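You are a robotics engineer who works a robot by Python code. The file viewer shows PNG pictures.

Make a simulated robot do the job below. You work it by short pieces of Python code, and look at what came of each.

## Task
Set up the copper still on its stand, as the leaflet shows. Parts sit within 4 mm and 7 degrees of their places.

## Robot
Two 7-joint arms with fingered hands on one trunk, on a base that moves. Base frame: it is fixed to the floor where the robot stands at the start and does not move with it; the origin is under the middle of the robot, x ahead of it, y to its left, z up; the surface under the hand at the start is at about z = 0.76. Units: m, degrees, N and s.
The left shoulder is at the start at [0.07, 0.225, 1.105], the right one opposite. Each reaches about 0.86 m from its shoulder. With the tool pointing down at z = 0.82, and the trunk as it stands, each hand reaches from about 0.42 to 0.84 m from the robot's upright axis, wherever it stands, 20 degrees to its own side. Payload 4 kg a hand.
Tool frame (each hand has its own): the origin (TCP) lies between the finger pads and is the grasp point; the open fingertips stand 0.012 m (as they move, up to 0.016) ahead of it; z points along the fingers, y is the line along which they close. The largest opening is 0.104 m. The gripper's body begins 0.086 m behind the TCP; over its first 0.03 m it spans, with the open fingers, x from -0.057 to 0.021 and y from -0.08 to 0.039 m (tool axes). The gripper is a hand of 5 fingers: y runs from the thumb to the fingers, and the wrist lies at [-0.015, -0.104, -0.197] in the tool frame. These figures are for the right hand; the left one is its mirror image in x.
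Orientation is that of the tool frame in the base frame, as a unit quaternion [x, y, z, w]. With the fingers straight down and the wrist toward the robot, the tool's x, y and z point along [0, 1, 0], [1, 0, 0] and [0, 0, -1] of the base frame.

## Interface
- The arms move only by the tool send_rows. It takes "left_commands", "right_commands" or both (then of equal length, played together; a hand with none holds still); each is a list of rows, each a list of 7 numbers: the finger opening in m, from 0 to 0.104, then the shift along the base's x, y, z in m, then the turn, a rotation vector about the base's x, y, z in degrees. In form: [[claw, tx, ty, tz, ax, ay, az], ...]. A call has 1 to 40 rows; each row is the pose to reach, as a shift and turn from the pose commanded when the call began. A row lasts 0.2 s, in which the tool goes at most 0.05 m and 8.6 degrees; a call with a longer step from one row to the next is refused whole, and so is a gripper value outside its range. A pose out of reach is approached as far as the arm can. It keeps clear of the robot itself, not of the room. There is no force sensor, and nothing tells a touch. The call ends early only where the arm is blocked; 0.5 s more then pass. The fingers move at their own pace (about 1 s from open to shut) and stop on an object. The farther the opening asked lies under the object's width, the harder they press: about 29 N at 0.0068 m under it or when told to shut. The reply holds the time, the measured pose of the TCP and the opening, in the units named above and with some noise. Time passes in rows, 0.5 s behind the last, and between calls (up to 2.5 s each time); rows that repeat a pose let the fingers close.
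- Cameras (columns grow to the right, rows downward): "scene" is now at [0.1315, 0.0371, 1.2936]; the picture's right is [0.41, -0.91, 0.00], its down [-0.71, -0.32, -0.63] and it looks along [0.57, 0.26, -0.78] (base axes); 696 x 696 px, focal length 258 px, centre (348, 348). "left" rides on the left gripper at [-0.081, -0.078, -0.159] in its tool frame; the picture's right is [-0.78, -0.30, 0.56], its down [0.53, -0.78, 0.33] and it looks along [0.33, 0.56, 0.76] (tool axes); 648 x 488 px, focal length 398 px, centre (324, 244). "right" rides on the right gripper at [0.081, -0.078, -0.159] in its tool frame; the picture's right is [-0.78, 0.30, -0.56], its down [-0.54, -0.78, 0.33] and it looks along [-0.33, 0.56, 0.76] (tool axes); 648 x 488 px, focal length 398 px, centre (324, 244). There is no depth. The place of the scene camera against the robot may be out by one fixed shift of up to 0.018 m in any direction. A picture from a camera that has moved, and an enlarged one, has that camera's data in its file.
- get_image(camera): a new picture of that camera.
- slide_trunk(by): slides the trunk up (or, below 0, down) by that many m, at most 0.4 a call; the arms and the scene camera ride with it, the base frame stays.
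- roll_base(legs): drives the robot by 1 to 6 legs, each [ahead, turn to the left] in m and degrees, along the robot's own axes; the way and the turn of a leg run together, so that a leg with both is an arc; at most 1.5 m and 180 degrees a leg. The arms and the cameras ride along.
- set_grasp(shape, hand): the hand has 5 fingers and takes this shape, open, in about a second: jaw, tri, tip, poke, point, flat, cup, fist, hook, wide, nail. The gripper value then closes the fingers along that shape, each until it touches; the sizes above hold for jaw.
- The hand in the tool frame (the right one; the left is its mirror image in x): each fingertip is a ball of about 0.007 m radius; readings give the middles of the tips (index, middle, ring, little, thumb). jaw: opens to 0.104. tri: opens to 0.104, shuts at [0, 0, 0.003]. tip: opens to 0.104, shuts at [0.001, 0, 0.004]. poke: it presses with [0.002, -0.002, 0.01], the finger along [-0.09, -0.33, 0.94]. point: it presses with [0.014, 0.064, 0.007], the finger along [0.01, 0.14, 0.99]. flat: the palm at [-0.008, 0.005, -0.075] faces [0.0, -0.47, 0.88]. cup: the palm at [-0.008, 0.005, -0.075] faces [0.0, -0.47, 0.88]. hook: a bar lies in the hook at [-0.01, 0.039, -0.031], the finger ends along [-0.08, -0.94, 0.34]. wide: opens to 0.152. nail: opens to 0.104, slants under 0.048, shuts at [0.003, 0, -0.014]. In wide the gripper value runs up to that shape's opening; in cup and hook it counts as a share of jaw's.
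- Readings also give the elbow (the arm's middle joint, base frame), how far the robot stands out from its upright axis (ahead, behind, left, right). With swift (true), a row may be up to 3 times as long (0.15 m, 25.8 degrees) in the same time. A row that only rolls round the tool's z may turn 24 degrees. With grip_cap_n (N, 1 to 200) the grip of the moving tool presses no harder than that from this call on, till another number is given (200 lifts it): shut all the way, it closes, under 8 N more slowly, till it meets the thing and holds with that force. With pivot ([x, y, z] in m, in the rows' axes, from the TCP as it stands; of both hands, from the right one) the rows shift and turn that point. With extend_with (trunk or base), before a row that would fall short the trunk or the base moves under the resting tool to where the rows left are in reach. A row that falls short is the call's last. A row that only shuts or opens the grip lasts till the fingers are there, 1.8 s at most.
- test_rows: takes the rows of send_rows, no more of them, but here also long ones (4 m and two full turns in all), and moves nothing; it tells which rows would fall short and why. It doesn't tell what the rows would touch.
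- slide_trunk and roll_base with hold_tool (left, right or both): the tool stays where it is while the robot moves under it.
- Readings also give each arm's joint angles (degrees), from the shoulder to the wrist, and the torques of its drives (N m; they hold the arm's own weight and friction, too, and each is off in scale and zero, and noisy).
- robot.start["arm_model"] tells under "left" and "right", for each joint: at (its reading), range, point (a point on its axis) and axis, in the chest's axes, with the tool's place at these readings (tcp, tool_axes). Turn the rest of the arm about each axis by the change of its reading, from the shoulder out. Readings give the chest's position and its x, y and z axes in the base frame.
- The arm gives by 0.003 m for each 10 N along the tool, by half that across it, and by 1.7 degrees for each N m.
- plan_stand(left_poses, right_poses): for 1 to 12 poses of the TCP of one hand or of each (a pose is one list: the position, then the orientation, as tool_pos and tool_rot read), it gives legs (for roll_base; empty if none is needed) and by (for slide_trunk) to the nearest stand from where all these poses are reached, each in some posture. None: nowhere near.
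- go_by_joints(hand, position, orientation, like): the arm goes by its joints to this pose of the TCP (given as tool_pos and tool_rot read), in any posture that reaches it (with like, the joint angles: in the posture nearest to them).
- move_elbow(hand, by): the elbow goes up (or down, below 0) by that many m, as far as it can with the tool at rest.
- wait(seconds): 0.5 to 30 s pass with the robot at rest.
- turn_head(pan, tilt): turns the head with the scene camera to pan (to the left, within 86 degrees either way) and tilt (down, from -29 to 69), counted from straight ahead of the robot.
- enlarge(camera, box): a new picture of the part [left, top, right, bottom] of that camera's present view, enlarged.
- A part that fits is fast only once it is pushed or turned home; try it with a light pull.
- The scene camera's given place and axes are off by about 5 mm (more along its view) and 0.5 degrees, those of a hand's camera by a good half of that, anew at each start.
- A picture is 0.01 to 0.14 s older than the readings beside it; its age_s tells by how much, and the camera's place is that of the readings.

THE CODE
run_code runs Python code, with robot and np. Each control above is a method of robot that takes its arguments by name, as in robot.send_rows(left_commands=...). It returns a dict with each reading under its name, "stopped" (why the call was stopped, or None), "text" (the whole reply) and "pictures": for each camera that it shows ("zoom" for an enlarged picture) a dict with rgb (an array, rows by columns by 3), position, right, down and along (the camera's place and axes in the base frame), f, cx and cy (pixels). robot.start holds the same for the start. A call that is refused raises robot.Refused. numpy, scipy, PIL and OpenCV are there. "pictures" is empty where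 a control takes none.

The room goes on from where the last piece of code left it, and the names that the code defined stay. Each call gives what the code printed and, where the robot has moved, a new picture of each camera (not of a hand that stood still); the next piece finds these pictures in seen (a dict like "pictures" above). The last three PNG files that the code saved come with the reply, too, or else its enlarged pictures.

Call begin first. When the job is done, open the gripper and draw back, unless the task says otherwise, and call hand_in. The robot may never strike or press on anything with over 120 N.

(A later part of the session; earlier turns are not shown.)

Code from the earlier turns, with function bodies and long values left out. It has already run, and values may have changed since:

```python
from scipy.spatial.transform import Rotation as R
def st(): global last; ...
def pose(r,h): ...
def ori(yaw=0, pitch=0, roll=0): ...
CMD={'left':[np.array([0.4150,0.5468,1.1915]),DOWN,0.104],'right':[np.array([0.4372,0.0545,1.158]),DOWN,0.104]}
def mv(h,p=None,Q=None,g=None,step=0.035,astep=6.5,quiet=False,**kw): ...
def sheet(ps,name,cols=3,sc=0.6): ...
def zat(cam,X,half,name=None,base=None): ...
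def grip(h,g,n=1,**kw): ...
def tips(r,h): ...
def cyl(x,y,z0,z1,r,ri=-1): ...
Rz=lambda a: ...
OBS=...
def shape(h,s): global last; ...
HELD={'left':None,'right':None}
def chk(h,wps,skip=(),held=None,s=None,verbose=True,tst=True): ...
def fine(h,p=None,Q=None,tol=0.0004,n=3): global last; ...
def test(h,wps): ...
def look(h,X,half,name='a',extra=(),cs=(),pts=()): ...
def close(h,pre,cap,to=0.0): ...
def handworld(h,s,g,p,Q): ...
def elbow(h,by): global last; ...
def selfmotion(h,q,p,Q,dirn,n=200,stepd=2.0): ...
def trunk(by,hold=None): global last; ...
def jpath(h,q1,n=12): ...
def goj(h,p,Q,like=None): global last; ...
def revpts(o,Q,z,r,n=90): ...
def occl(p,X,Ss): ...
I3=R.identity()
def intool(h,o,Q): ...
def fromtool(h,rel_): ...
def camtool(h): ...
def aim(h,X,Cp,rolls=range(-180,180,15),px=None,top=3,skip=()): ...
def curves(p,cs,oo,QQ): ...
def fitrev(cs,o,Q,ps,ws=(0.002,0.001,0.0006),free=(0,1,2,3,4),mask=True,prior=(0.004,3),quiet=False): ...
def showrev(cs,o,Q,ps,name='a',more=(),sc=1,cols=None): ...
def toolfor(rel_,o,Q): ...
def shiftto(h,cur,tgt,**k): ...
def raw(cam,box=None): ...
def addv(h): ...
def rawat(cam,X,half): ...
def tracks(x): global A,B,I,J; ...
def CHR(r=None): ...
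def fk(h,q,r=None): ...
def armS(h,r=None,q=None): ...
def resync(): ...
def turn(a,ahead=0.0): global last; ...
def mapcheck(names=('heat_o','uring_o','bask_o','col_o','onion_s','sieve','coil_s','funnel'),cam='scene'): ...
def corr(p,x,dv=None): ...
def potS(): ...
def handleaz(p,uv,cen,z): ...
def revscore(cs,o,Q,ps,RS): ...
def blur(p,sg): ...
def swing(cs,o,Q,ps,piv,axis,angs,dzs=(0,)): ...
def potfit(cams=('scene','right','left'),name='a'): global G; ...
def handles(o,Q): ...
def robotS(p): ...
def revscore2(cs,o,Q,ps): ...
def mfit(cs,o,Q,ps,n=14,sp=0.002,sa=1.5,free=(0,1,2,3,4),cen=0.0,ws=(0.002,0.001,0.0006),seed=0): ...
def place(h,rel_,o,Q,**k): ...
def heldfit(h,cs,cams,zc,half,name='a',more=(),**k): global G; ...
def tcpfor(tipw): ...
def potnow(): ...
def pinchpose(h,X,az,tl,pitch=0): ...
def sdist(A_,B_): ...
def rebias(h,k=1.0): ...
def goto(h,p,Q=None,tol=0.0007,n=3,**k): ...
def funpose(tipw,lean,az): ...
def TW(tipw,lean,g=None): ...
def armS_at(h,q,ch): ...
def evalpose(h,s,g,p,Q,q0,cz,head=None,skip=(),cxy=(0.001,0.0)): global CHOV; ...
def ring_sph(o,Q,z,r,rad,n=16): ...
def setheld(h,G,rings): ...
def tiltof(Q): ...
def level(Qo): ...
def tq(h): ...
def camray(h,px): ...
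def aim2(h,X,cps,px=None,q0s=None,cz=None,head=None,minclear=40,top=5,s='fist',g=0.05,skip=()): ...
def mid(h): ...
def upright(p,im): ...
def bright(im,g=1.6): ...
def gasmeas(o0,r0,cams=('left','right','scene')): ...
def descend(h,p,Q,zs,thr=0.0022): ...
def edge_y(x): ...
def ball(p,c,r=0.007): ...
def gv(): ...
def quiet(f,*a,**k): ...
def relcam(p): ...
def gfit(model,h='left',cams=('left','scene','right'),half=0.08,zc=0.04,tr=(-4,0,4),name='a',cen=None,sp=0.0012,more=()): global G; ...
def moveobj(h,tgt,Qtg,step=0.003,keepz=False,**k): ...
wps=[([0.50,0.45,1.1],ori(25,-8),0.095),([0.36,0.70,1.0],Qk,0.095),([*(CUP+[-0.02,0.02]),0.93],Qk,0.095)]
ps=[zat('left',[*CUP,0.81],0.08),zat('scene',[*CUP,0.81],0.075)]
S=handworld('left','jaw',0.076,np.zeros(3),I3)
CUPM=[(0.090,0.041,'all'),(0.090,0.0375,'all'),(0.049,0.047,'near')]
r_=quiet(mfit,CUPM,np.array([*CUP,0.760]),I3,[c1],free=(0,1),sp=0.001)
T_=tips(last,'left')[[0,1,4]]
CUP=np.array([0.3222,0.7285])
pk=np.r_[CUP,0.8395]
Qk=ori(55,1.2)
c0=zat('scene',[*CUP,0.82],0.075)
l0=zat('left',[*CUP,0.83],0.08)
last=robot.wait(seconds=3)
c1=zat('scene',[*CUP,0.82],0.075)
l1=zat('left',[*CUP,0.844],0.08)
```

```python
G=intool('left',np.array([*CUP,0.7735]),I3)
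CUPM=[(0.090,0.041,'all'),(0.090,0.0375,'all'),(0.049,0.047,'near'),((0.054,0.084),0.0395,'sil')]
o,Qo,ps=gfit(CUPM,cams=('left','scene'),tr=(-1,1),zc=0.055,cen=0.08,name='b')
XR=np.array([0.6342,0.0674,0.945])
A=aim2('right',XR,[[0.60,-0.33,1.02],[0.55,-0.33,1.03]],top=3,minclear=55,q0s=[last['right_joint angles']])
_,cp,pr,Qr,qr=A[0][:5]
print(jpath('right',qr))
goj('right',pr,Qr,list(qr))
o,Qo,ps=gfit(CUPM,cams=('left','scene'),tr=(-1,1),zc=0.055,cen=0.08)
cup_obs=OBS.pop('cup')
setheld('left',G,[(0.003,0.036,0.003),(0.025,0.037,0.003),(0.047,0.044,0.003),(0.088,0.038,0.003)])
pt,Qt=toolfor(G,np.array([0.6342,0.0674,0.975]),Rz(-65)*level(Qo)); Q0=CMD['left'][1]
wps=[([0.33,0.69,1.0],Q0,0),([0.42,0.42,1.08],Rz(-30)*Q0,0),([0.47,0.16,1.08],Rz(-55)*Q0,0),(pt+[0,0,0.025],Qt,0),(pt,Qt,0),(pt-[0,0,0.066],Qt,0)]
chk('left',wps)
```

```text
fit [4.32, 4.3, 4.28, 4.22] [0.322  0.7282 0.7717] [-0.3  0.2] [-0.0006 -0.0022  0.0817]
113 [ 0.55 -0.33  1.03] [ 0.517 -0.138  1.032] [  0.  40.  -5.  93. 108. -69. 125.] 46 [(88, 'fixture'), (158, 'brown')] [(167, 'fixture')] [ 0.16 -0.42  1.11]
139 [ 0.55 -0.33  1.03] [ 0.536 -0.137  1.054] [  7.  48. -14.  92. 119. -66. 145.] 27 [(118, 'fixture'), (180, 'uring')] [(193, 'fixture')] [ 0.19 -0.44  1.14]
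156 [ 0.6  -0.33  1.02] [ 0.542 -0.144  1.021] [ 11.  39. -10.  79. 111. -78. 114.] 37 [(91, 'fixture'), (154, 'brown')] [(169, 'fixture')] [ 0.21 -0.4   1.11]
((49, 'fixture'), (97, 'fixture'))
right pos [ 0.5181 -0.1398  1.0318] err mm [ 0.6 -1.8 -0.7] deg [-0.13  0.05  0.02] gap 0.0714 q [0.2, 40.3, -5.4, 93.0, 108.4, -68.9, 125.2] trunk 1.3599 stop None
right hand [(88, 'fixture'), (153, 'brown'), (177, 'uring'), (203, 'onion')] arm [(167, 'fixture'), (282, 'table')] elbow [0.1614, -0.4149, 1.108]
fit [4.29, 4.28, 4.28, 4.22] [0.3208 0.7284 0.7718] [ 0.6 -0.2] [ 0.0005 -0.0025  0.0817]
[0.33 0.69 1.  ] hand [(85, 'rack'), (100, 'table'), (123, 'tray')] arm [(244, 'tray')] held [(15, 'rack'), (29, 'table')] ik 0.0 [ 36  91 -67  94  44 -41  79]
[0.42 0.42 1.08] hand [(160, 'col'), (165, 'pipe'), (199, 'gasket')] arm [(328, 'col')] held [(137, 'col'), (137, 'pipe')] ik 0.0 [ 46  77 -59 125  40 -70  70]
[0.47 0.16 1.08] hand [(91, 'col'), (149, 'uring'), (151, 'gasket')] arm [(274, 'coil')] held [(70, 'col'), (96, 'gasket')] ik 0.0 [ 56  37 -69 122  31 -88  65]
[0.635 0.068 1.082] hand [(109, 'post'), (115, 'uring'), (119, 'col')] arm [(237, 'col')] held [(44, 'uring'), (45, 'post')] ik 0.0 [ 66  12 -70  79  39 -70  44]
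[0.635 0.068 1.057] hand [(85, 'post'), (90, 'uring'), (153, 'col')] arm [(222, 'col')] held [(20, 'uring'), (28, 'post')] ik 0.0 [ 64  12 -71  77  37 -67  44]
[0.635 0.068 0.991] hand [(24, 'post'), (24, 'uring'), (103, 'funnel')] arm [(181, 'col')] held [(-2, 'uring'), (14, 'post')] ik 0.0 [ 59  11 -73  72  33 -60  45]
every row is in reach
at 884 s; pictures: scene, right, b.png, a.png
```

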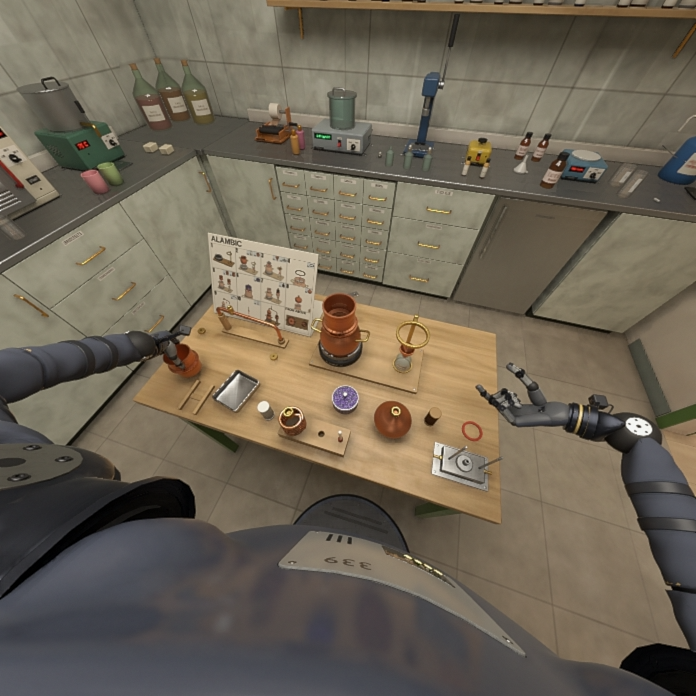

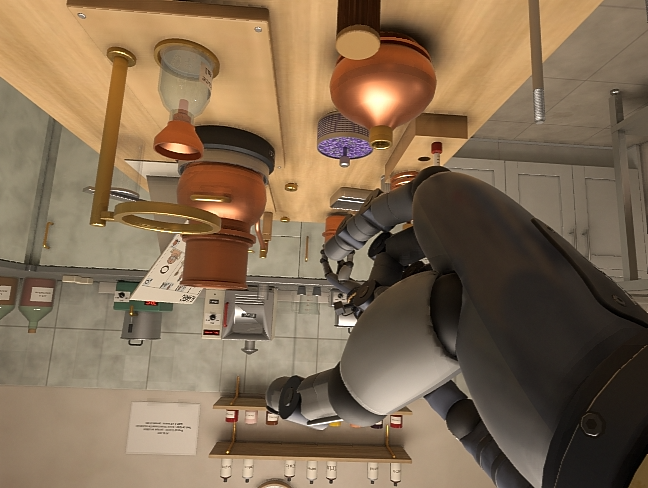

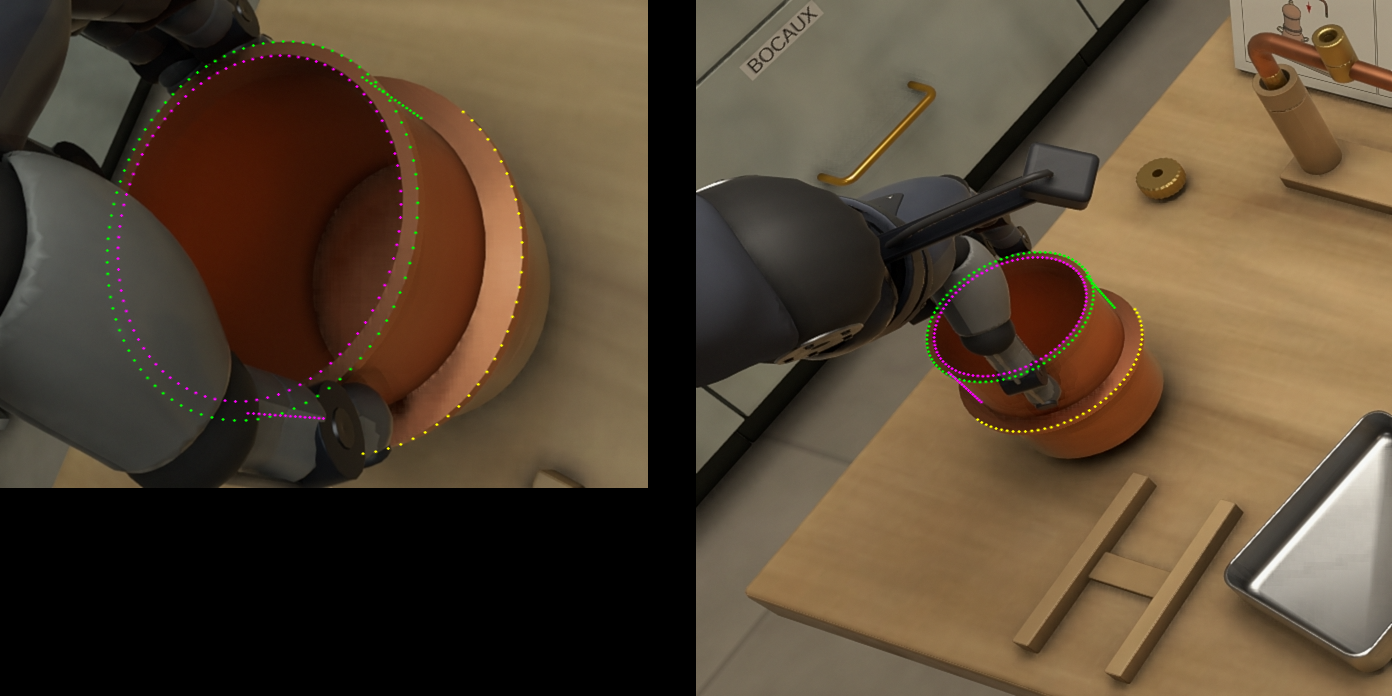

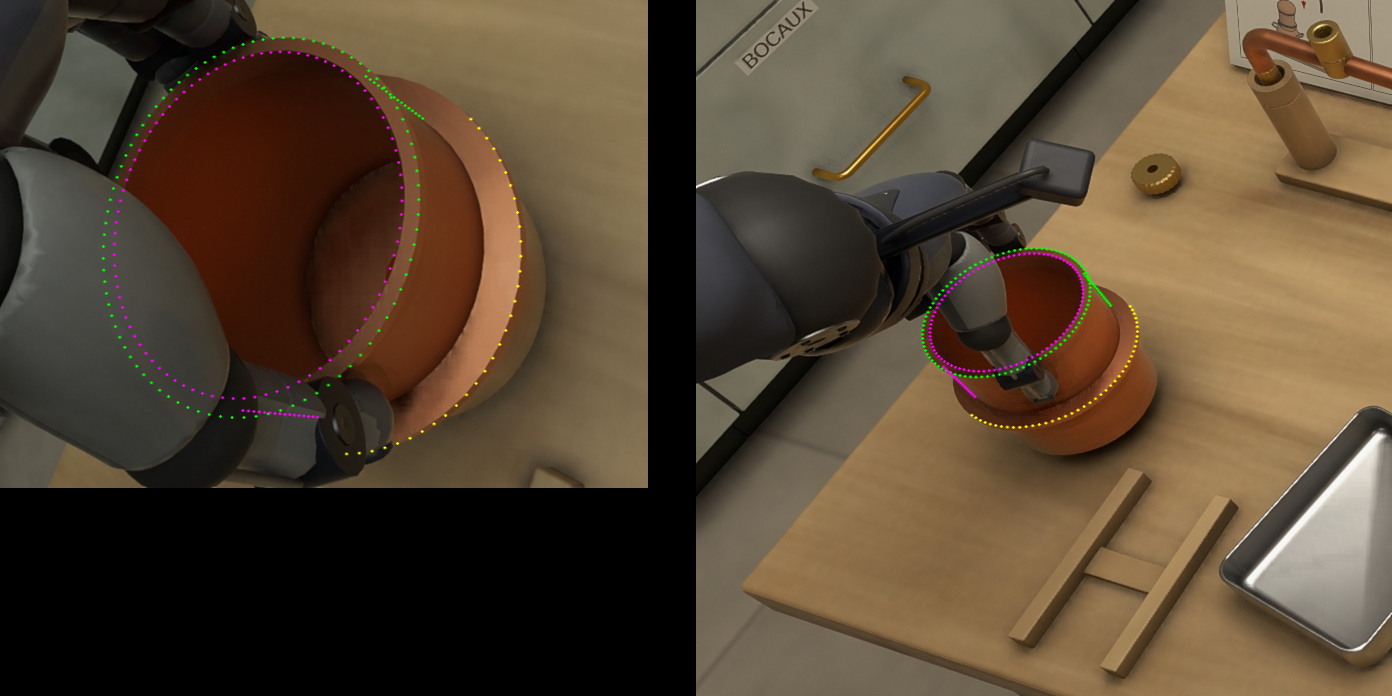

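```python
mv('left',CMD['left'][0]+[0,0,0.04],step=0.015,quiet=True)
for p_,Q_,g_ in wps[:4]: mv('left',p_,Q_,step=0.025,astep=4,quiet=True)
goto('left',pt-[0,0,0.008],Qt,step=0.012,n=2)
CUPM=[(0.090,0.041,'all'),(0.090,0.0375,'all'),(0.049,0.047,'near'),((0.054,0.084),0.0395,'sil'),((0.008,0.040),0.0395,'sil')]
o,Qo,ps=gfit(CUPM,cams=('left','scene','right'),tr=(-1.5,1.5),zc=0.03,cen=0.08,half=0.085)
RING=[(0.0,0.049,'near'),(0.0,0.0418,'near'),(-0.0095,0.049,'near')]
for p in ps: print(p['cam'],'ring',quiet(mfit,RING,np.array([0.6342,0.0674,0.9545]),I3,[p],free=(0,1),sp=0.001)[0],'cup',quiet(mfit,CUPM,o,Qo,[p],free=(0,1),sp=0.001)[0])
r1=zat('right',[0.6342,0.0674,0.99],0.09)
sheet([bright(upright(r1,r1['rgb']),1.3)],'b',1,1.3)
```

```text
left pos [0.6346 0.0676 1.0486] err mm [-0.2 -0.  -0.1] deg [-0.14 -0.12 -0.05] gap 0.0733 q [64.0, 12.1, -71.6, 77.1, 36.7, -66.2, 44.7] trunk 1.3606 stop None
fit [3.69, 3.45, 3.37, 3.36] [0.6359 0.0654 0.9685] [-0.5  2.2] [-0.0009 -0.0004  0.0801]
left ring [0.6348 0.0686 0.9545] cup [0.6359 0.0656 0.9685]
scene ring [0.6346 0.0673 0.9545] cup [0.6359 0.0651 0.9685]
right ring [0.6375 0.0714 0.9545] cup [0.637  0.0652 0.9685]
at 899 s; pictures: scene, left, a.png, b.png
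```

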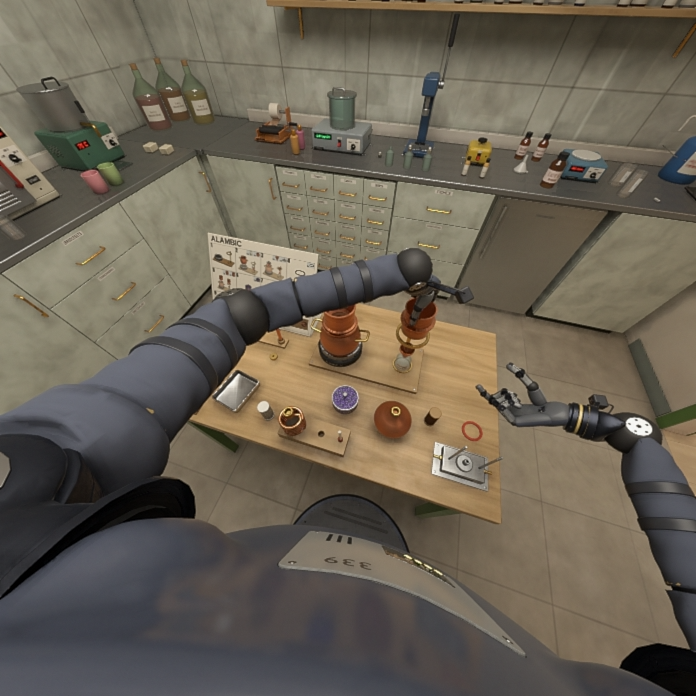

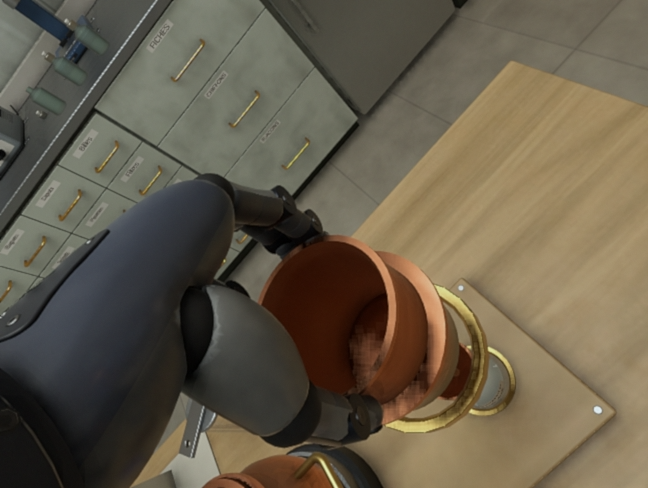

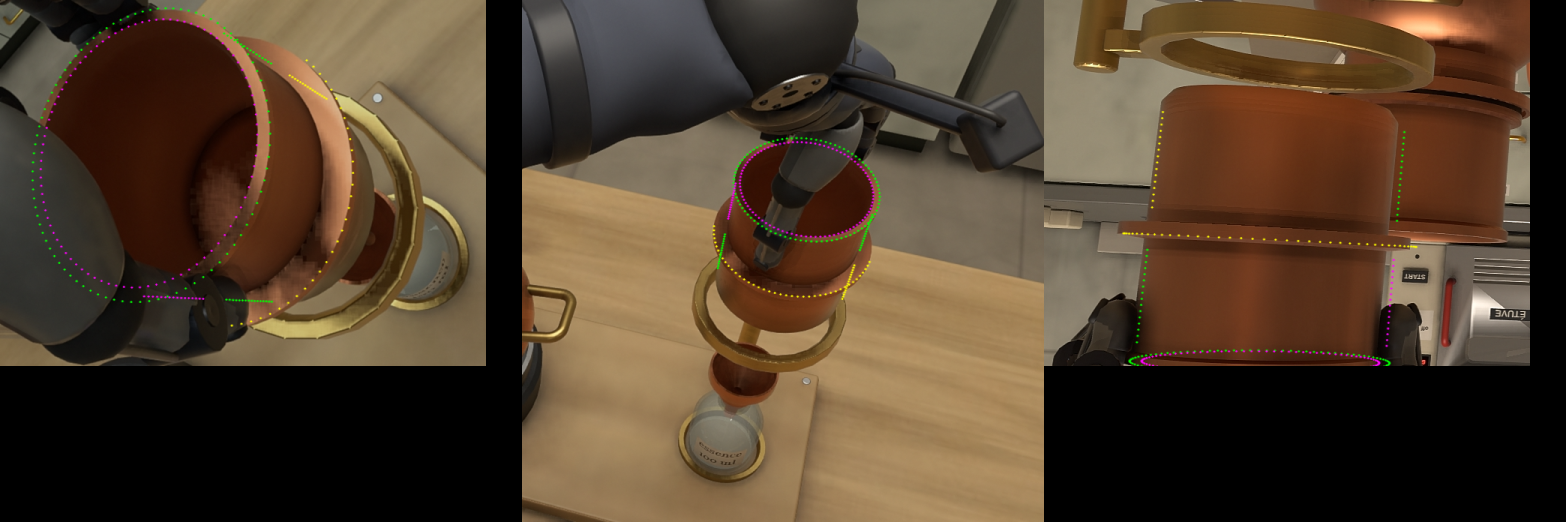

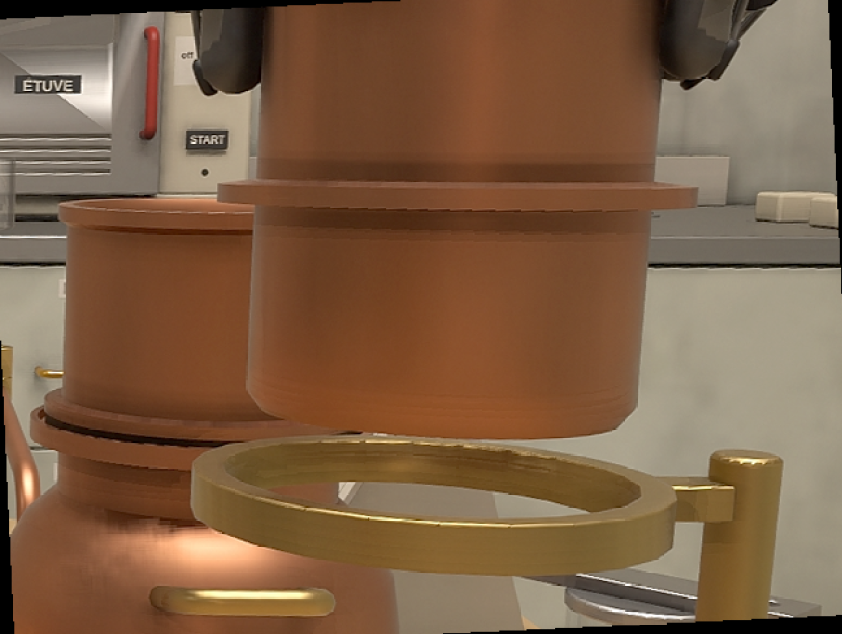

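```python
Qh=R.from_rotvec(np.radians([1.2,0.3,0]))*Qo
moveobj('left',[0.6344,0.0672,0.9625],Qh)
mv('left',CMD['left'][0]+[0,0,-0.018],step=0.004); print(np.round(tq('left'),1))
o,Qo,ps=gfit(CUPM,cams=('left','scene'),tr=(-1.5,1.5),zc=0.04,cen=0.08,half=0.085)
r1=zat('right',[0.6342,0.0674,0.97],0.075)
sheet([bright(upright(r1,r1['rgb']),1.3)],'b',1,1.3)
```

```text
left pos [0.6329 0.0648 1.0436] err mm [-0.6 -2.9  1. ] deg [-0.17  0.26  0.01] gap 0.0733 q [63.9, 11.5, -72.1, 76.5, 36.3, -66.7, 44.6] trunk 1.3606 stop None
left pos [0.6346 0.0662 1.0253] err mm [ 1.1 -1.5  0.7] deg [-0.17  0.26 -0.06] gap 0.0733 q [62.3, 11.2, -72.6, 75.1, 35.0, -64.7, 44.7] trunk 1.3606 stop None
[17.7 -1.9  8.2  3.5 -0.6  0.8  0. ]
fit [4.57, 4.56, 4.49, 4.46] [0.6325 0.0673 0.9447] [0.5 0. ] [ 0.0004 -0.0033  0.0806]
at 903 s; pictures: scene, left, a.png, b.png
```

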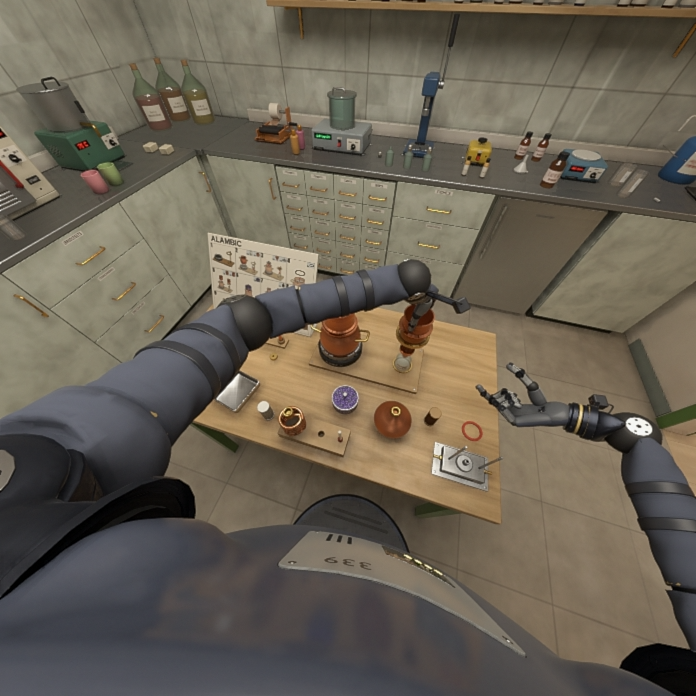

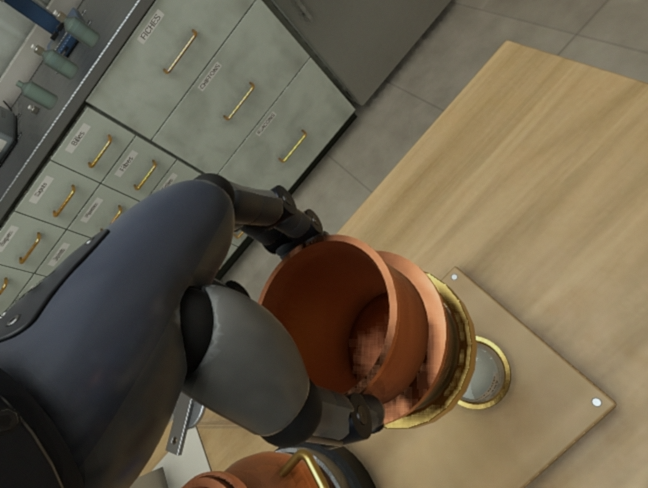

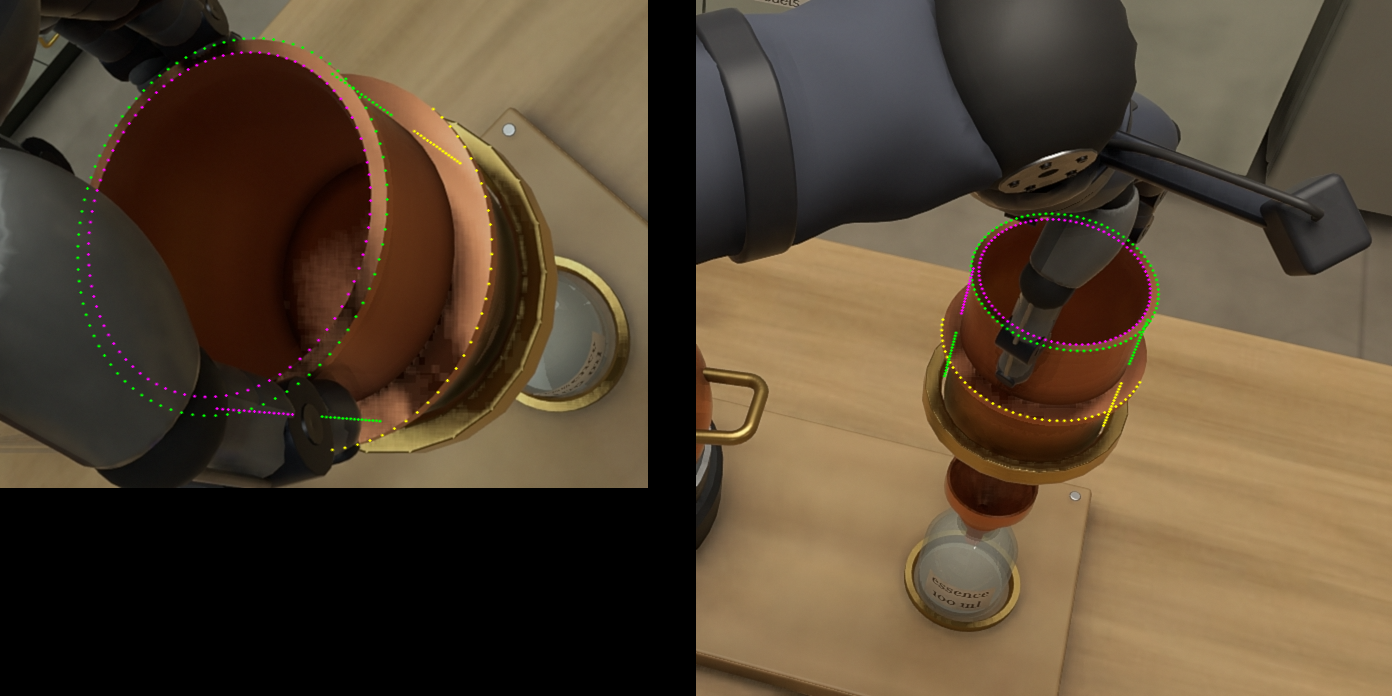

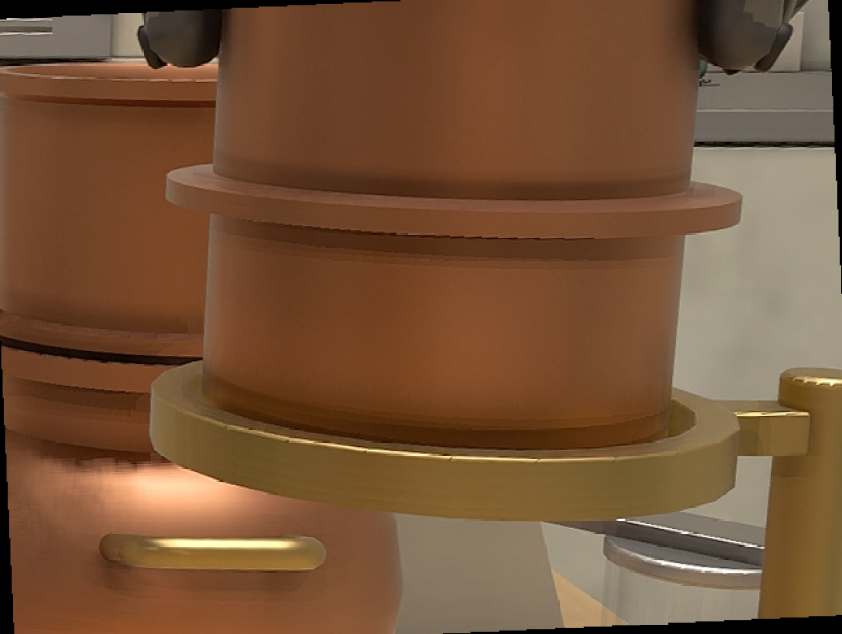

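```python
mv('left',CMD['left'][0]+[0.0013,0.0002,-0.028],step=0.006); print(np.round(tq('left'),1))
o,Qo,ps=gfit(CUPM[:4],cams=('left','scene'),tr=(-1,1),zc=0.05,cen=0.08,half=0.085)
d=np.r_[np.array([0.6344,0.0674])-(o+Qo.apply([0,0,0.045]))[:2],0]; print(d)
mv('left',CMD['left'][0]+d*0.8+[0,0,-0.005],step=0.003); print(np.round(tq('left'),1))
for i in range(2):
    mv('left',CMD['left'][0]+[0,0,-0.002],step=0.002); print(np.round(tq('left'),1))
r1=zat('right',[0.6342,0.0674,0.955],0.075)
sheet([bright(upright(r1,r1['rgb']),1.3)],'b',1,1.3)
```

```text
left pos [0.634  0.067  0.9973] err mm [-0.8 -0.9  0.7] deg [-0.17  0.26  0.01] gap 0.0731 q [60.1, 10.4, -73.2, 72.1, 33.2, -61.4, 44.4] trunk 1.3606 stop None
[18.1 -3.3  8.   3.3 -0.6  1.   0. ]
fit [4.82, 4.82, 4.25, 4.05] [0.6335 0.066  0.9166] [0.6 0.5] [-0.0013 -0.0014  0.0807]
[0.0004 0.0009 0.    ]
left pos [0.6351 0.0672 0.9934] err mm [-0.  -1.4  1.8] deg [-0.17  0.26 -0.06] gap 0.0731 q [59.7, 10.3, -73.3, 71.6, 32.9, -60.8, 44.3] trunk 1.3606 stop None
[17.7 -3.2  8.   3.1 -0.6  1.  -0. ]
left pos [0.6357 0.0657 0.9903] err mm [ 0.6 -2.9  0.7] deg [-0.19  0.1  -0.06] gap 0.0731 q [59.5, 10.3, -73.4, 71.4, 32.6, -60.5, 44.4] trunk 1.3606 stop None
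[16.8 -1.2  7.6  3.1 -0.5  0.6 -0. ]
left pos [0.6356 0.0658 0.9899] err mm [ 0.5 -2.8  2.3] deg [-0.22 -0.22 -0.15] gap 0.0731 q [59.4, 10.3, -73.3, 71.4, 32.5, -60.3, 44.4] trunk 1.3607 stop None
[15.1 -1.2  6.3  2.  -0.5  0.1 -0.1]
at 907 s; pictures: scene, left, a.png, b.png
```

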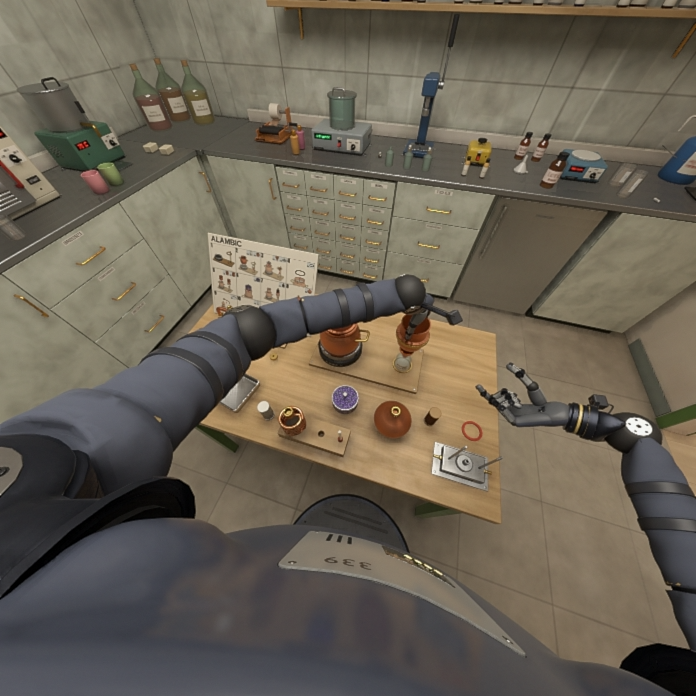

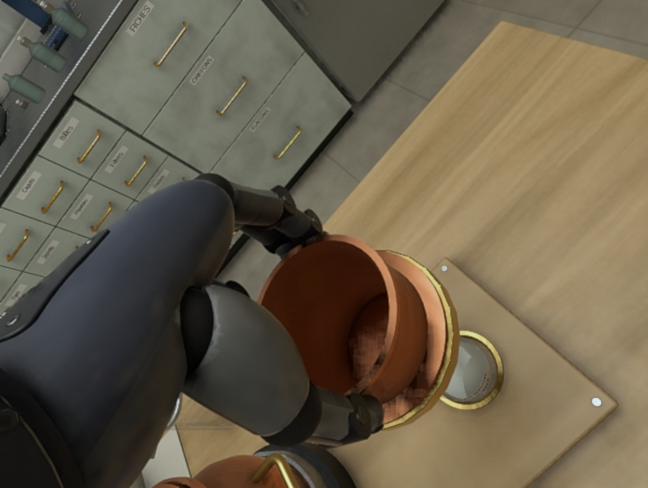

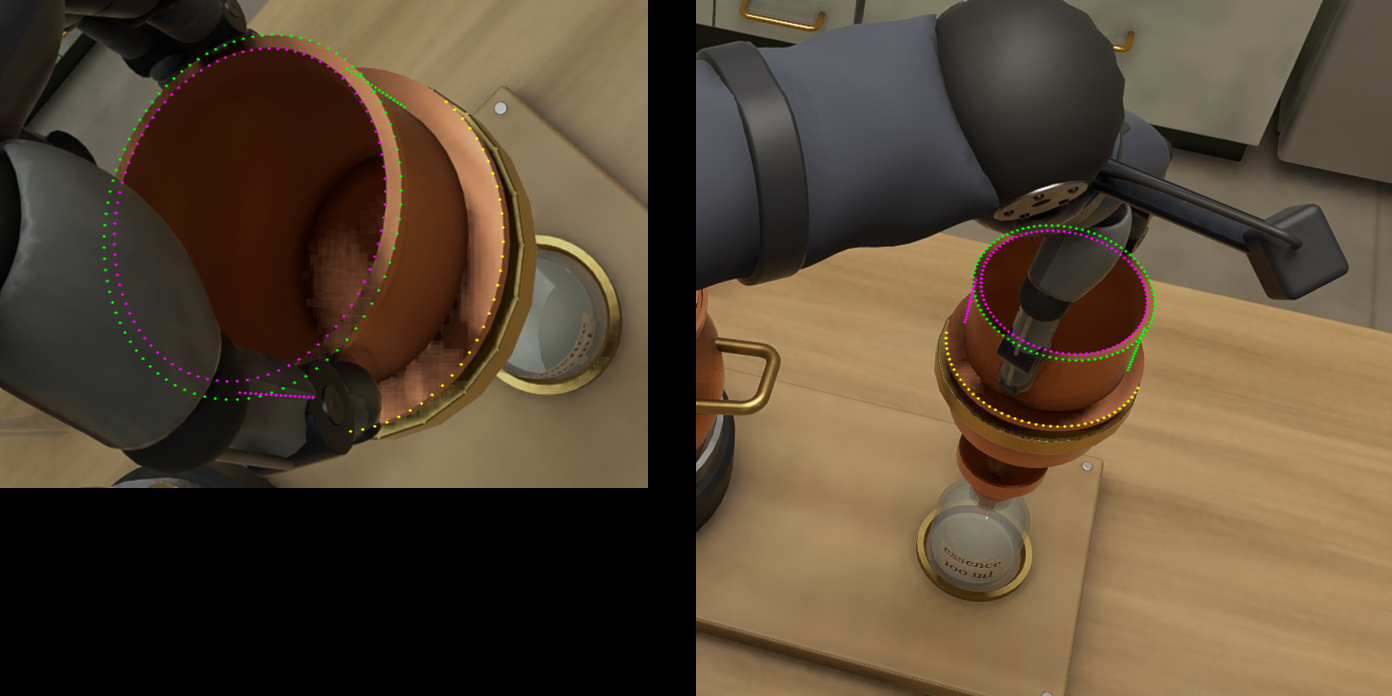

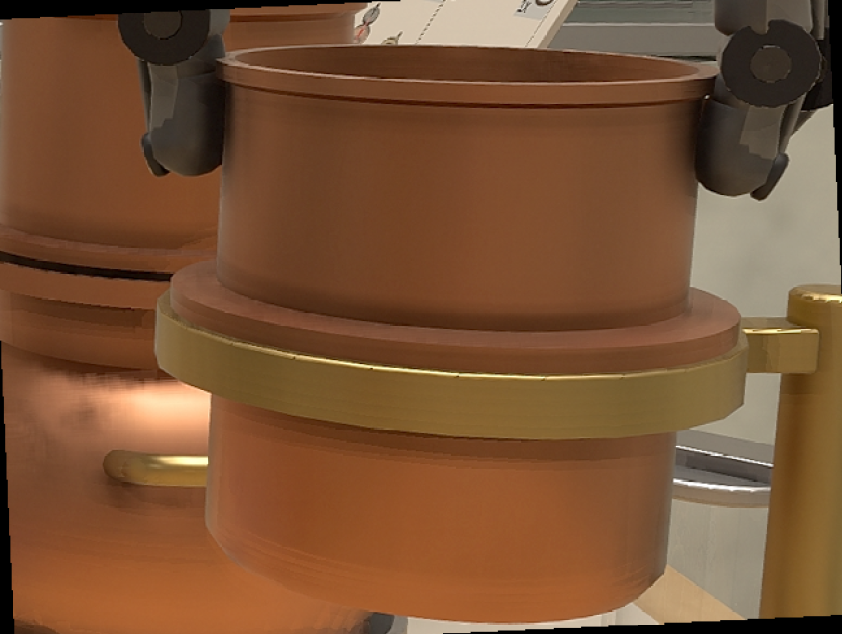

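```python
mv('left',CMD['left'][0]+[0,-0.001,0.0012],quiet=True)
grip('left',0.07,n=1,grip_cap_n=4); grip('left',0.083,n=1); grip('left',0.098,n=1)
HELD['left']=None
mv('left',CMD['left'][0]+[0,0,0.04],step=0.012,quiet=True)
mv('left',CMD['left'][0]+[-0.01,0.035,0.04],step=0.02)
ps=[zat('left',[0.6342,0.0674,0.97],0.085),zat('scene',[0.6342,0.0674,0.96],0.075)]
r_=mfit(CUPM[:4],np.array([0.6342,0.0674,0.909]),I3,ps,free=(0,1,2),sp=0.0015,n=20)
for p in ps: print(p['cam'],'ring',quiet(mfit,RING[::2],np.array([0.6342,0.0674,0.9545]),I3,[p],free=(0,1),sp=0.001)[0],'cup',quiet(mfit,CUPM[:4],np.array([0.6342,0.0674,0.909]),I3,[p],free=(0,1),sp=0.001)[0])
showrev(CUPM[:4],r_[0],I3,ps,'a')
```

```text
left pos [0.6253 0.1028 1.0688] err mm [ 0.2  0.2 -0. ] deg [-0.2  -0.06 -0.15] gap 0.0967 q [64.6, 17.4, -69.7, 82.8, 39.1, -69.2, 42.7] trunk 1.36 stop None
5.216 [0.6326 0.0683 0.9081] axis [0. 0.]
5.215 [0.6326 0.0682 0.9081] axis [0. 0.]
5.215 [0.6326 0.0682 0.9081] axis [0. 0.]
left ring [0.6352 0.0679 0.9545] cup [0.6323 0.0681 0.909 ]
scene ring [0.6346 0.0675 0.9545] cup [0.6354 0.068  0.909 ]
at 913 s; pictures: scene, left, a.png
```

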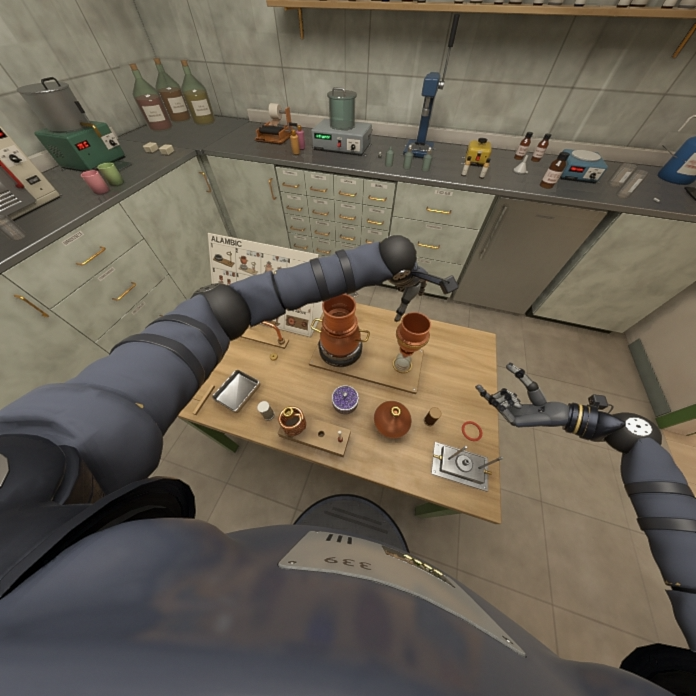

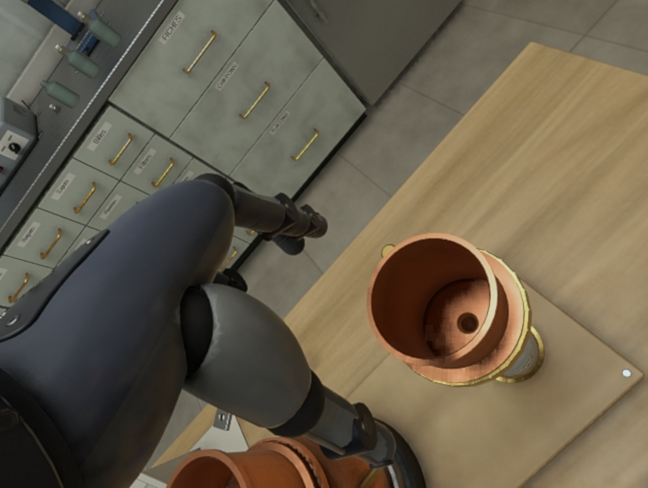

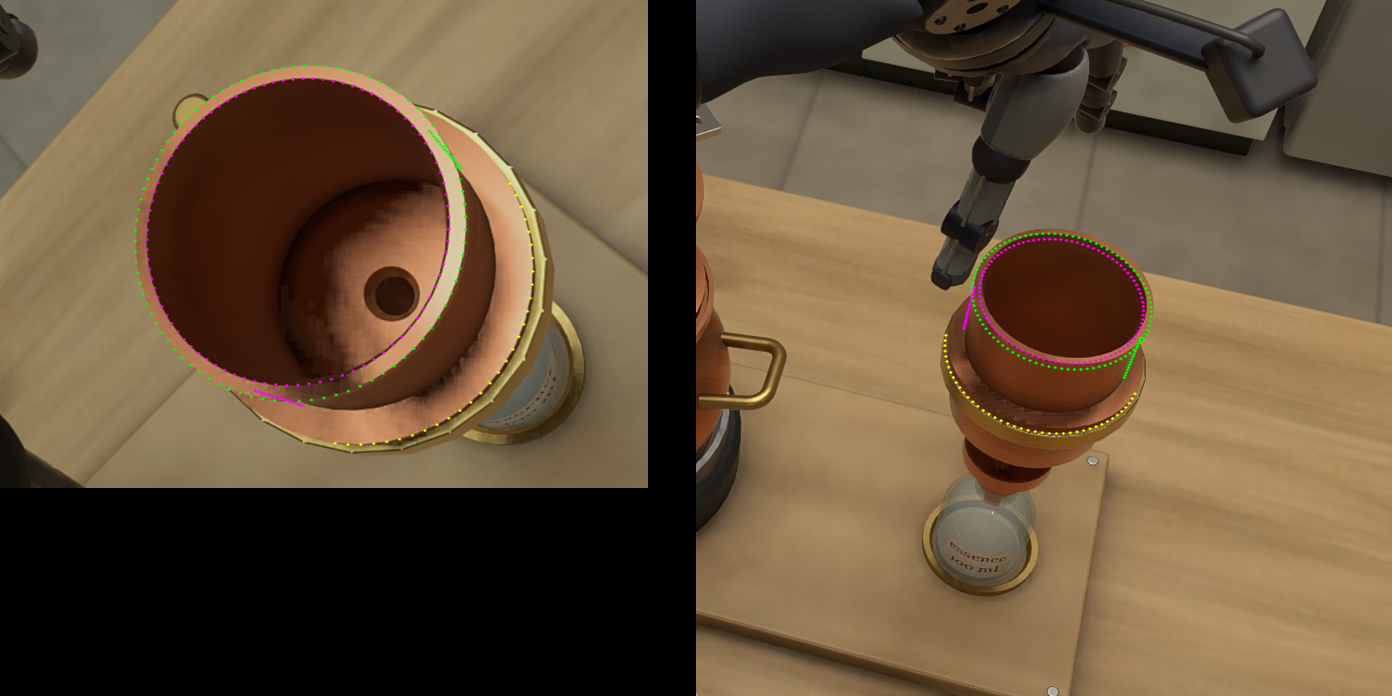

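```python
r1=zat('right',[0.6342,0.0674,0.955],0.07)
l1=zat('left',[0.6342,0.0674,0.955],0.075)
FL=[(0.049,0.047,'near'),(0.0455,0.047,'near')]
print('right cup',quiet(mfit,[((0.008,0.030),0.039,'sil'),((0.054,0.082),0.039,'sil')],np.array([0.6362,0.0674,0.909]),I3,[r1],free=(0,),sp=0.001)[0])
print('right ring',quiet(mfit,[((-0.009,-0.001),0.049,'sil'),(-0.0095,0.049,'near')],np.array([0.6362,0.0674,0.9545]),I3,[r1],free=(0,2),sp=0.001)[0])
sheet([bright(upright(r1,r1['rgb']),1.3),l1['rgb']],'a',2,1.2)
```

```text
right cup [0.6373 0.0674 0.909 ]
right ring [0.6369 0.0674 0.9553]
at 913 s; pictures: a.png
```

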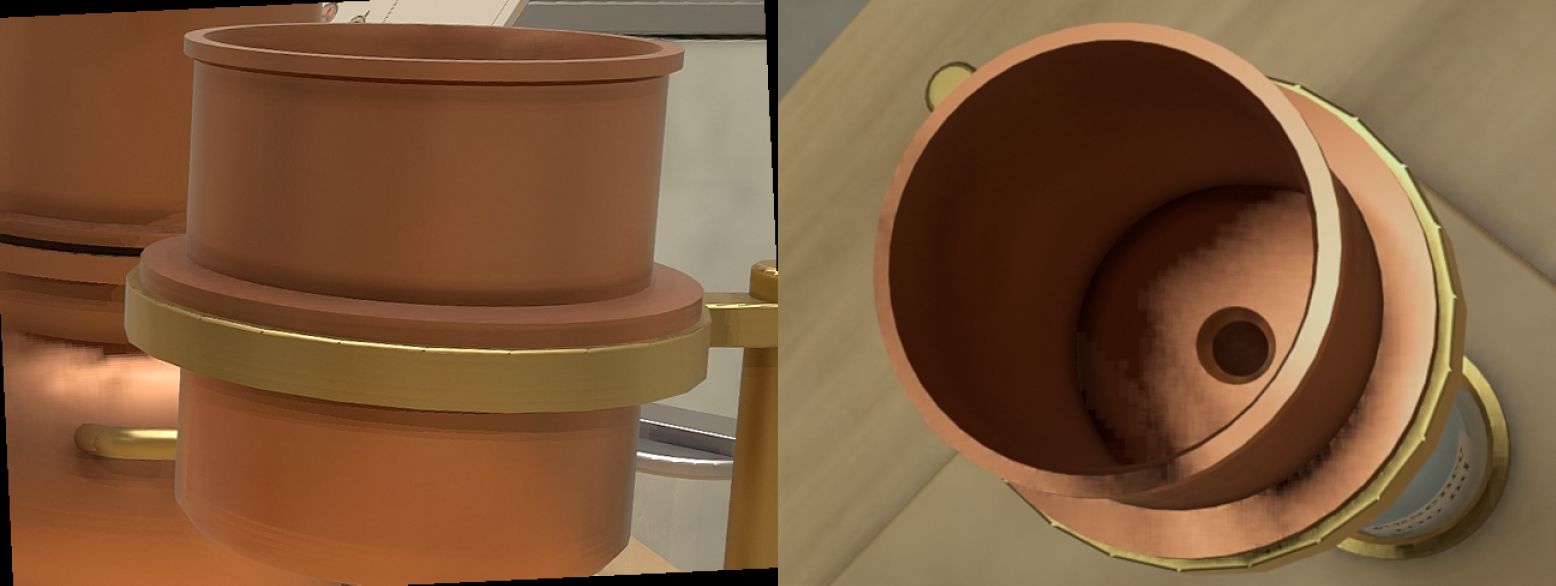

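```python
OBS['cup']=[cyl(0.6348,0.068,0.909,0.9995,0.041,0.0375),cyl(0.6348,0.068,0.954,0.959,0.047,0.039)]
BAS=np.array([0.4324,0.1927])
shape('left','tip')
pb_,Qb=pinchpose('left',[*BAS,0.8178],-85,0,2)
wps=[([0.50,0.17,1.08],Qb,0.04),(pb_+[0,0,0.12],Qb,0.04),(pb_+[0,0,0.03],Qb,0.04),(pb_,Qb,0.04)]
chk('left',wps,skip=['basket'])
for p_,Q_,g_ in wps[:2]: mv('left',p_,Q_,g=g_,quiet=True)
goto('left',wps[2][0],Qb,step=0.025)
BASM=[(0.0393,0.0411,'all'),(0.0645,0.0055,'all'),(0.0,0.0405,'near')]
ps=[zat('left',[*BAS,0.80],0.06),zat('scene',[*BAS,0.80],0.06)]
for p in ps: print(quiet(mfit,BASM,np.array([*BAS,0.760]),I3,[p],free=(0,1),sp=0.001)[0])
showrev(BASM,np.array([*BAS,0.760]),I3,ps,'a')
```

```text
[0.5  0.17 1.08] hand [(61, 'cup'), (105, 'post'), (106, 'uring')] arm [(232, 'col')] held [] ik 0.0 [ 57  35 -68 117  30 -88  67]
[0.432 0.193 0.941] hand [(91, 'col'), (107, 'pot'), (108, 'gasket')] arm [(188, 'coil')] held [] ik 0.0 [ 40  43 -77 118  10 -74  75]
[0.432 0.193 0.851] hand [(73, 'thermo'), (75, 'holder'), (79, 'table')] arm [(111, 'coil')] held [] ik 0.0 [ 34  38 -81 104   1 -62  79]
[0.432 0.193 0.821] hand [(49, 'table'), (57, 'holder'), (68, 'thermo')] arm [(86, 'coil')] held [] ik 0.0 [ 32  36 -81  98  -1 -59  80]
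every row is in reach
left pos [0.432  0.1922 0.8506] err mm [-0.3 -0.5 -0.2] deg [-0.07 -0.27 -0.22] gap 0.0409 q [34.7, 38.6, -81.6, 103.7, 1.3, -62.1, 79.6] trunk 1.3601 stop None
[0.4329 0.1933 0.76  ]
[0.4315 0.1942 0.76  ]
at 921 s; pictures: scene, left, a.png
```

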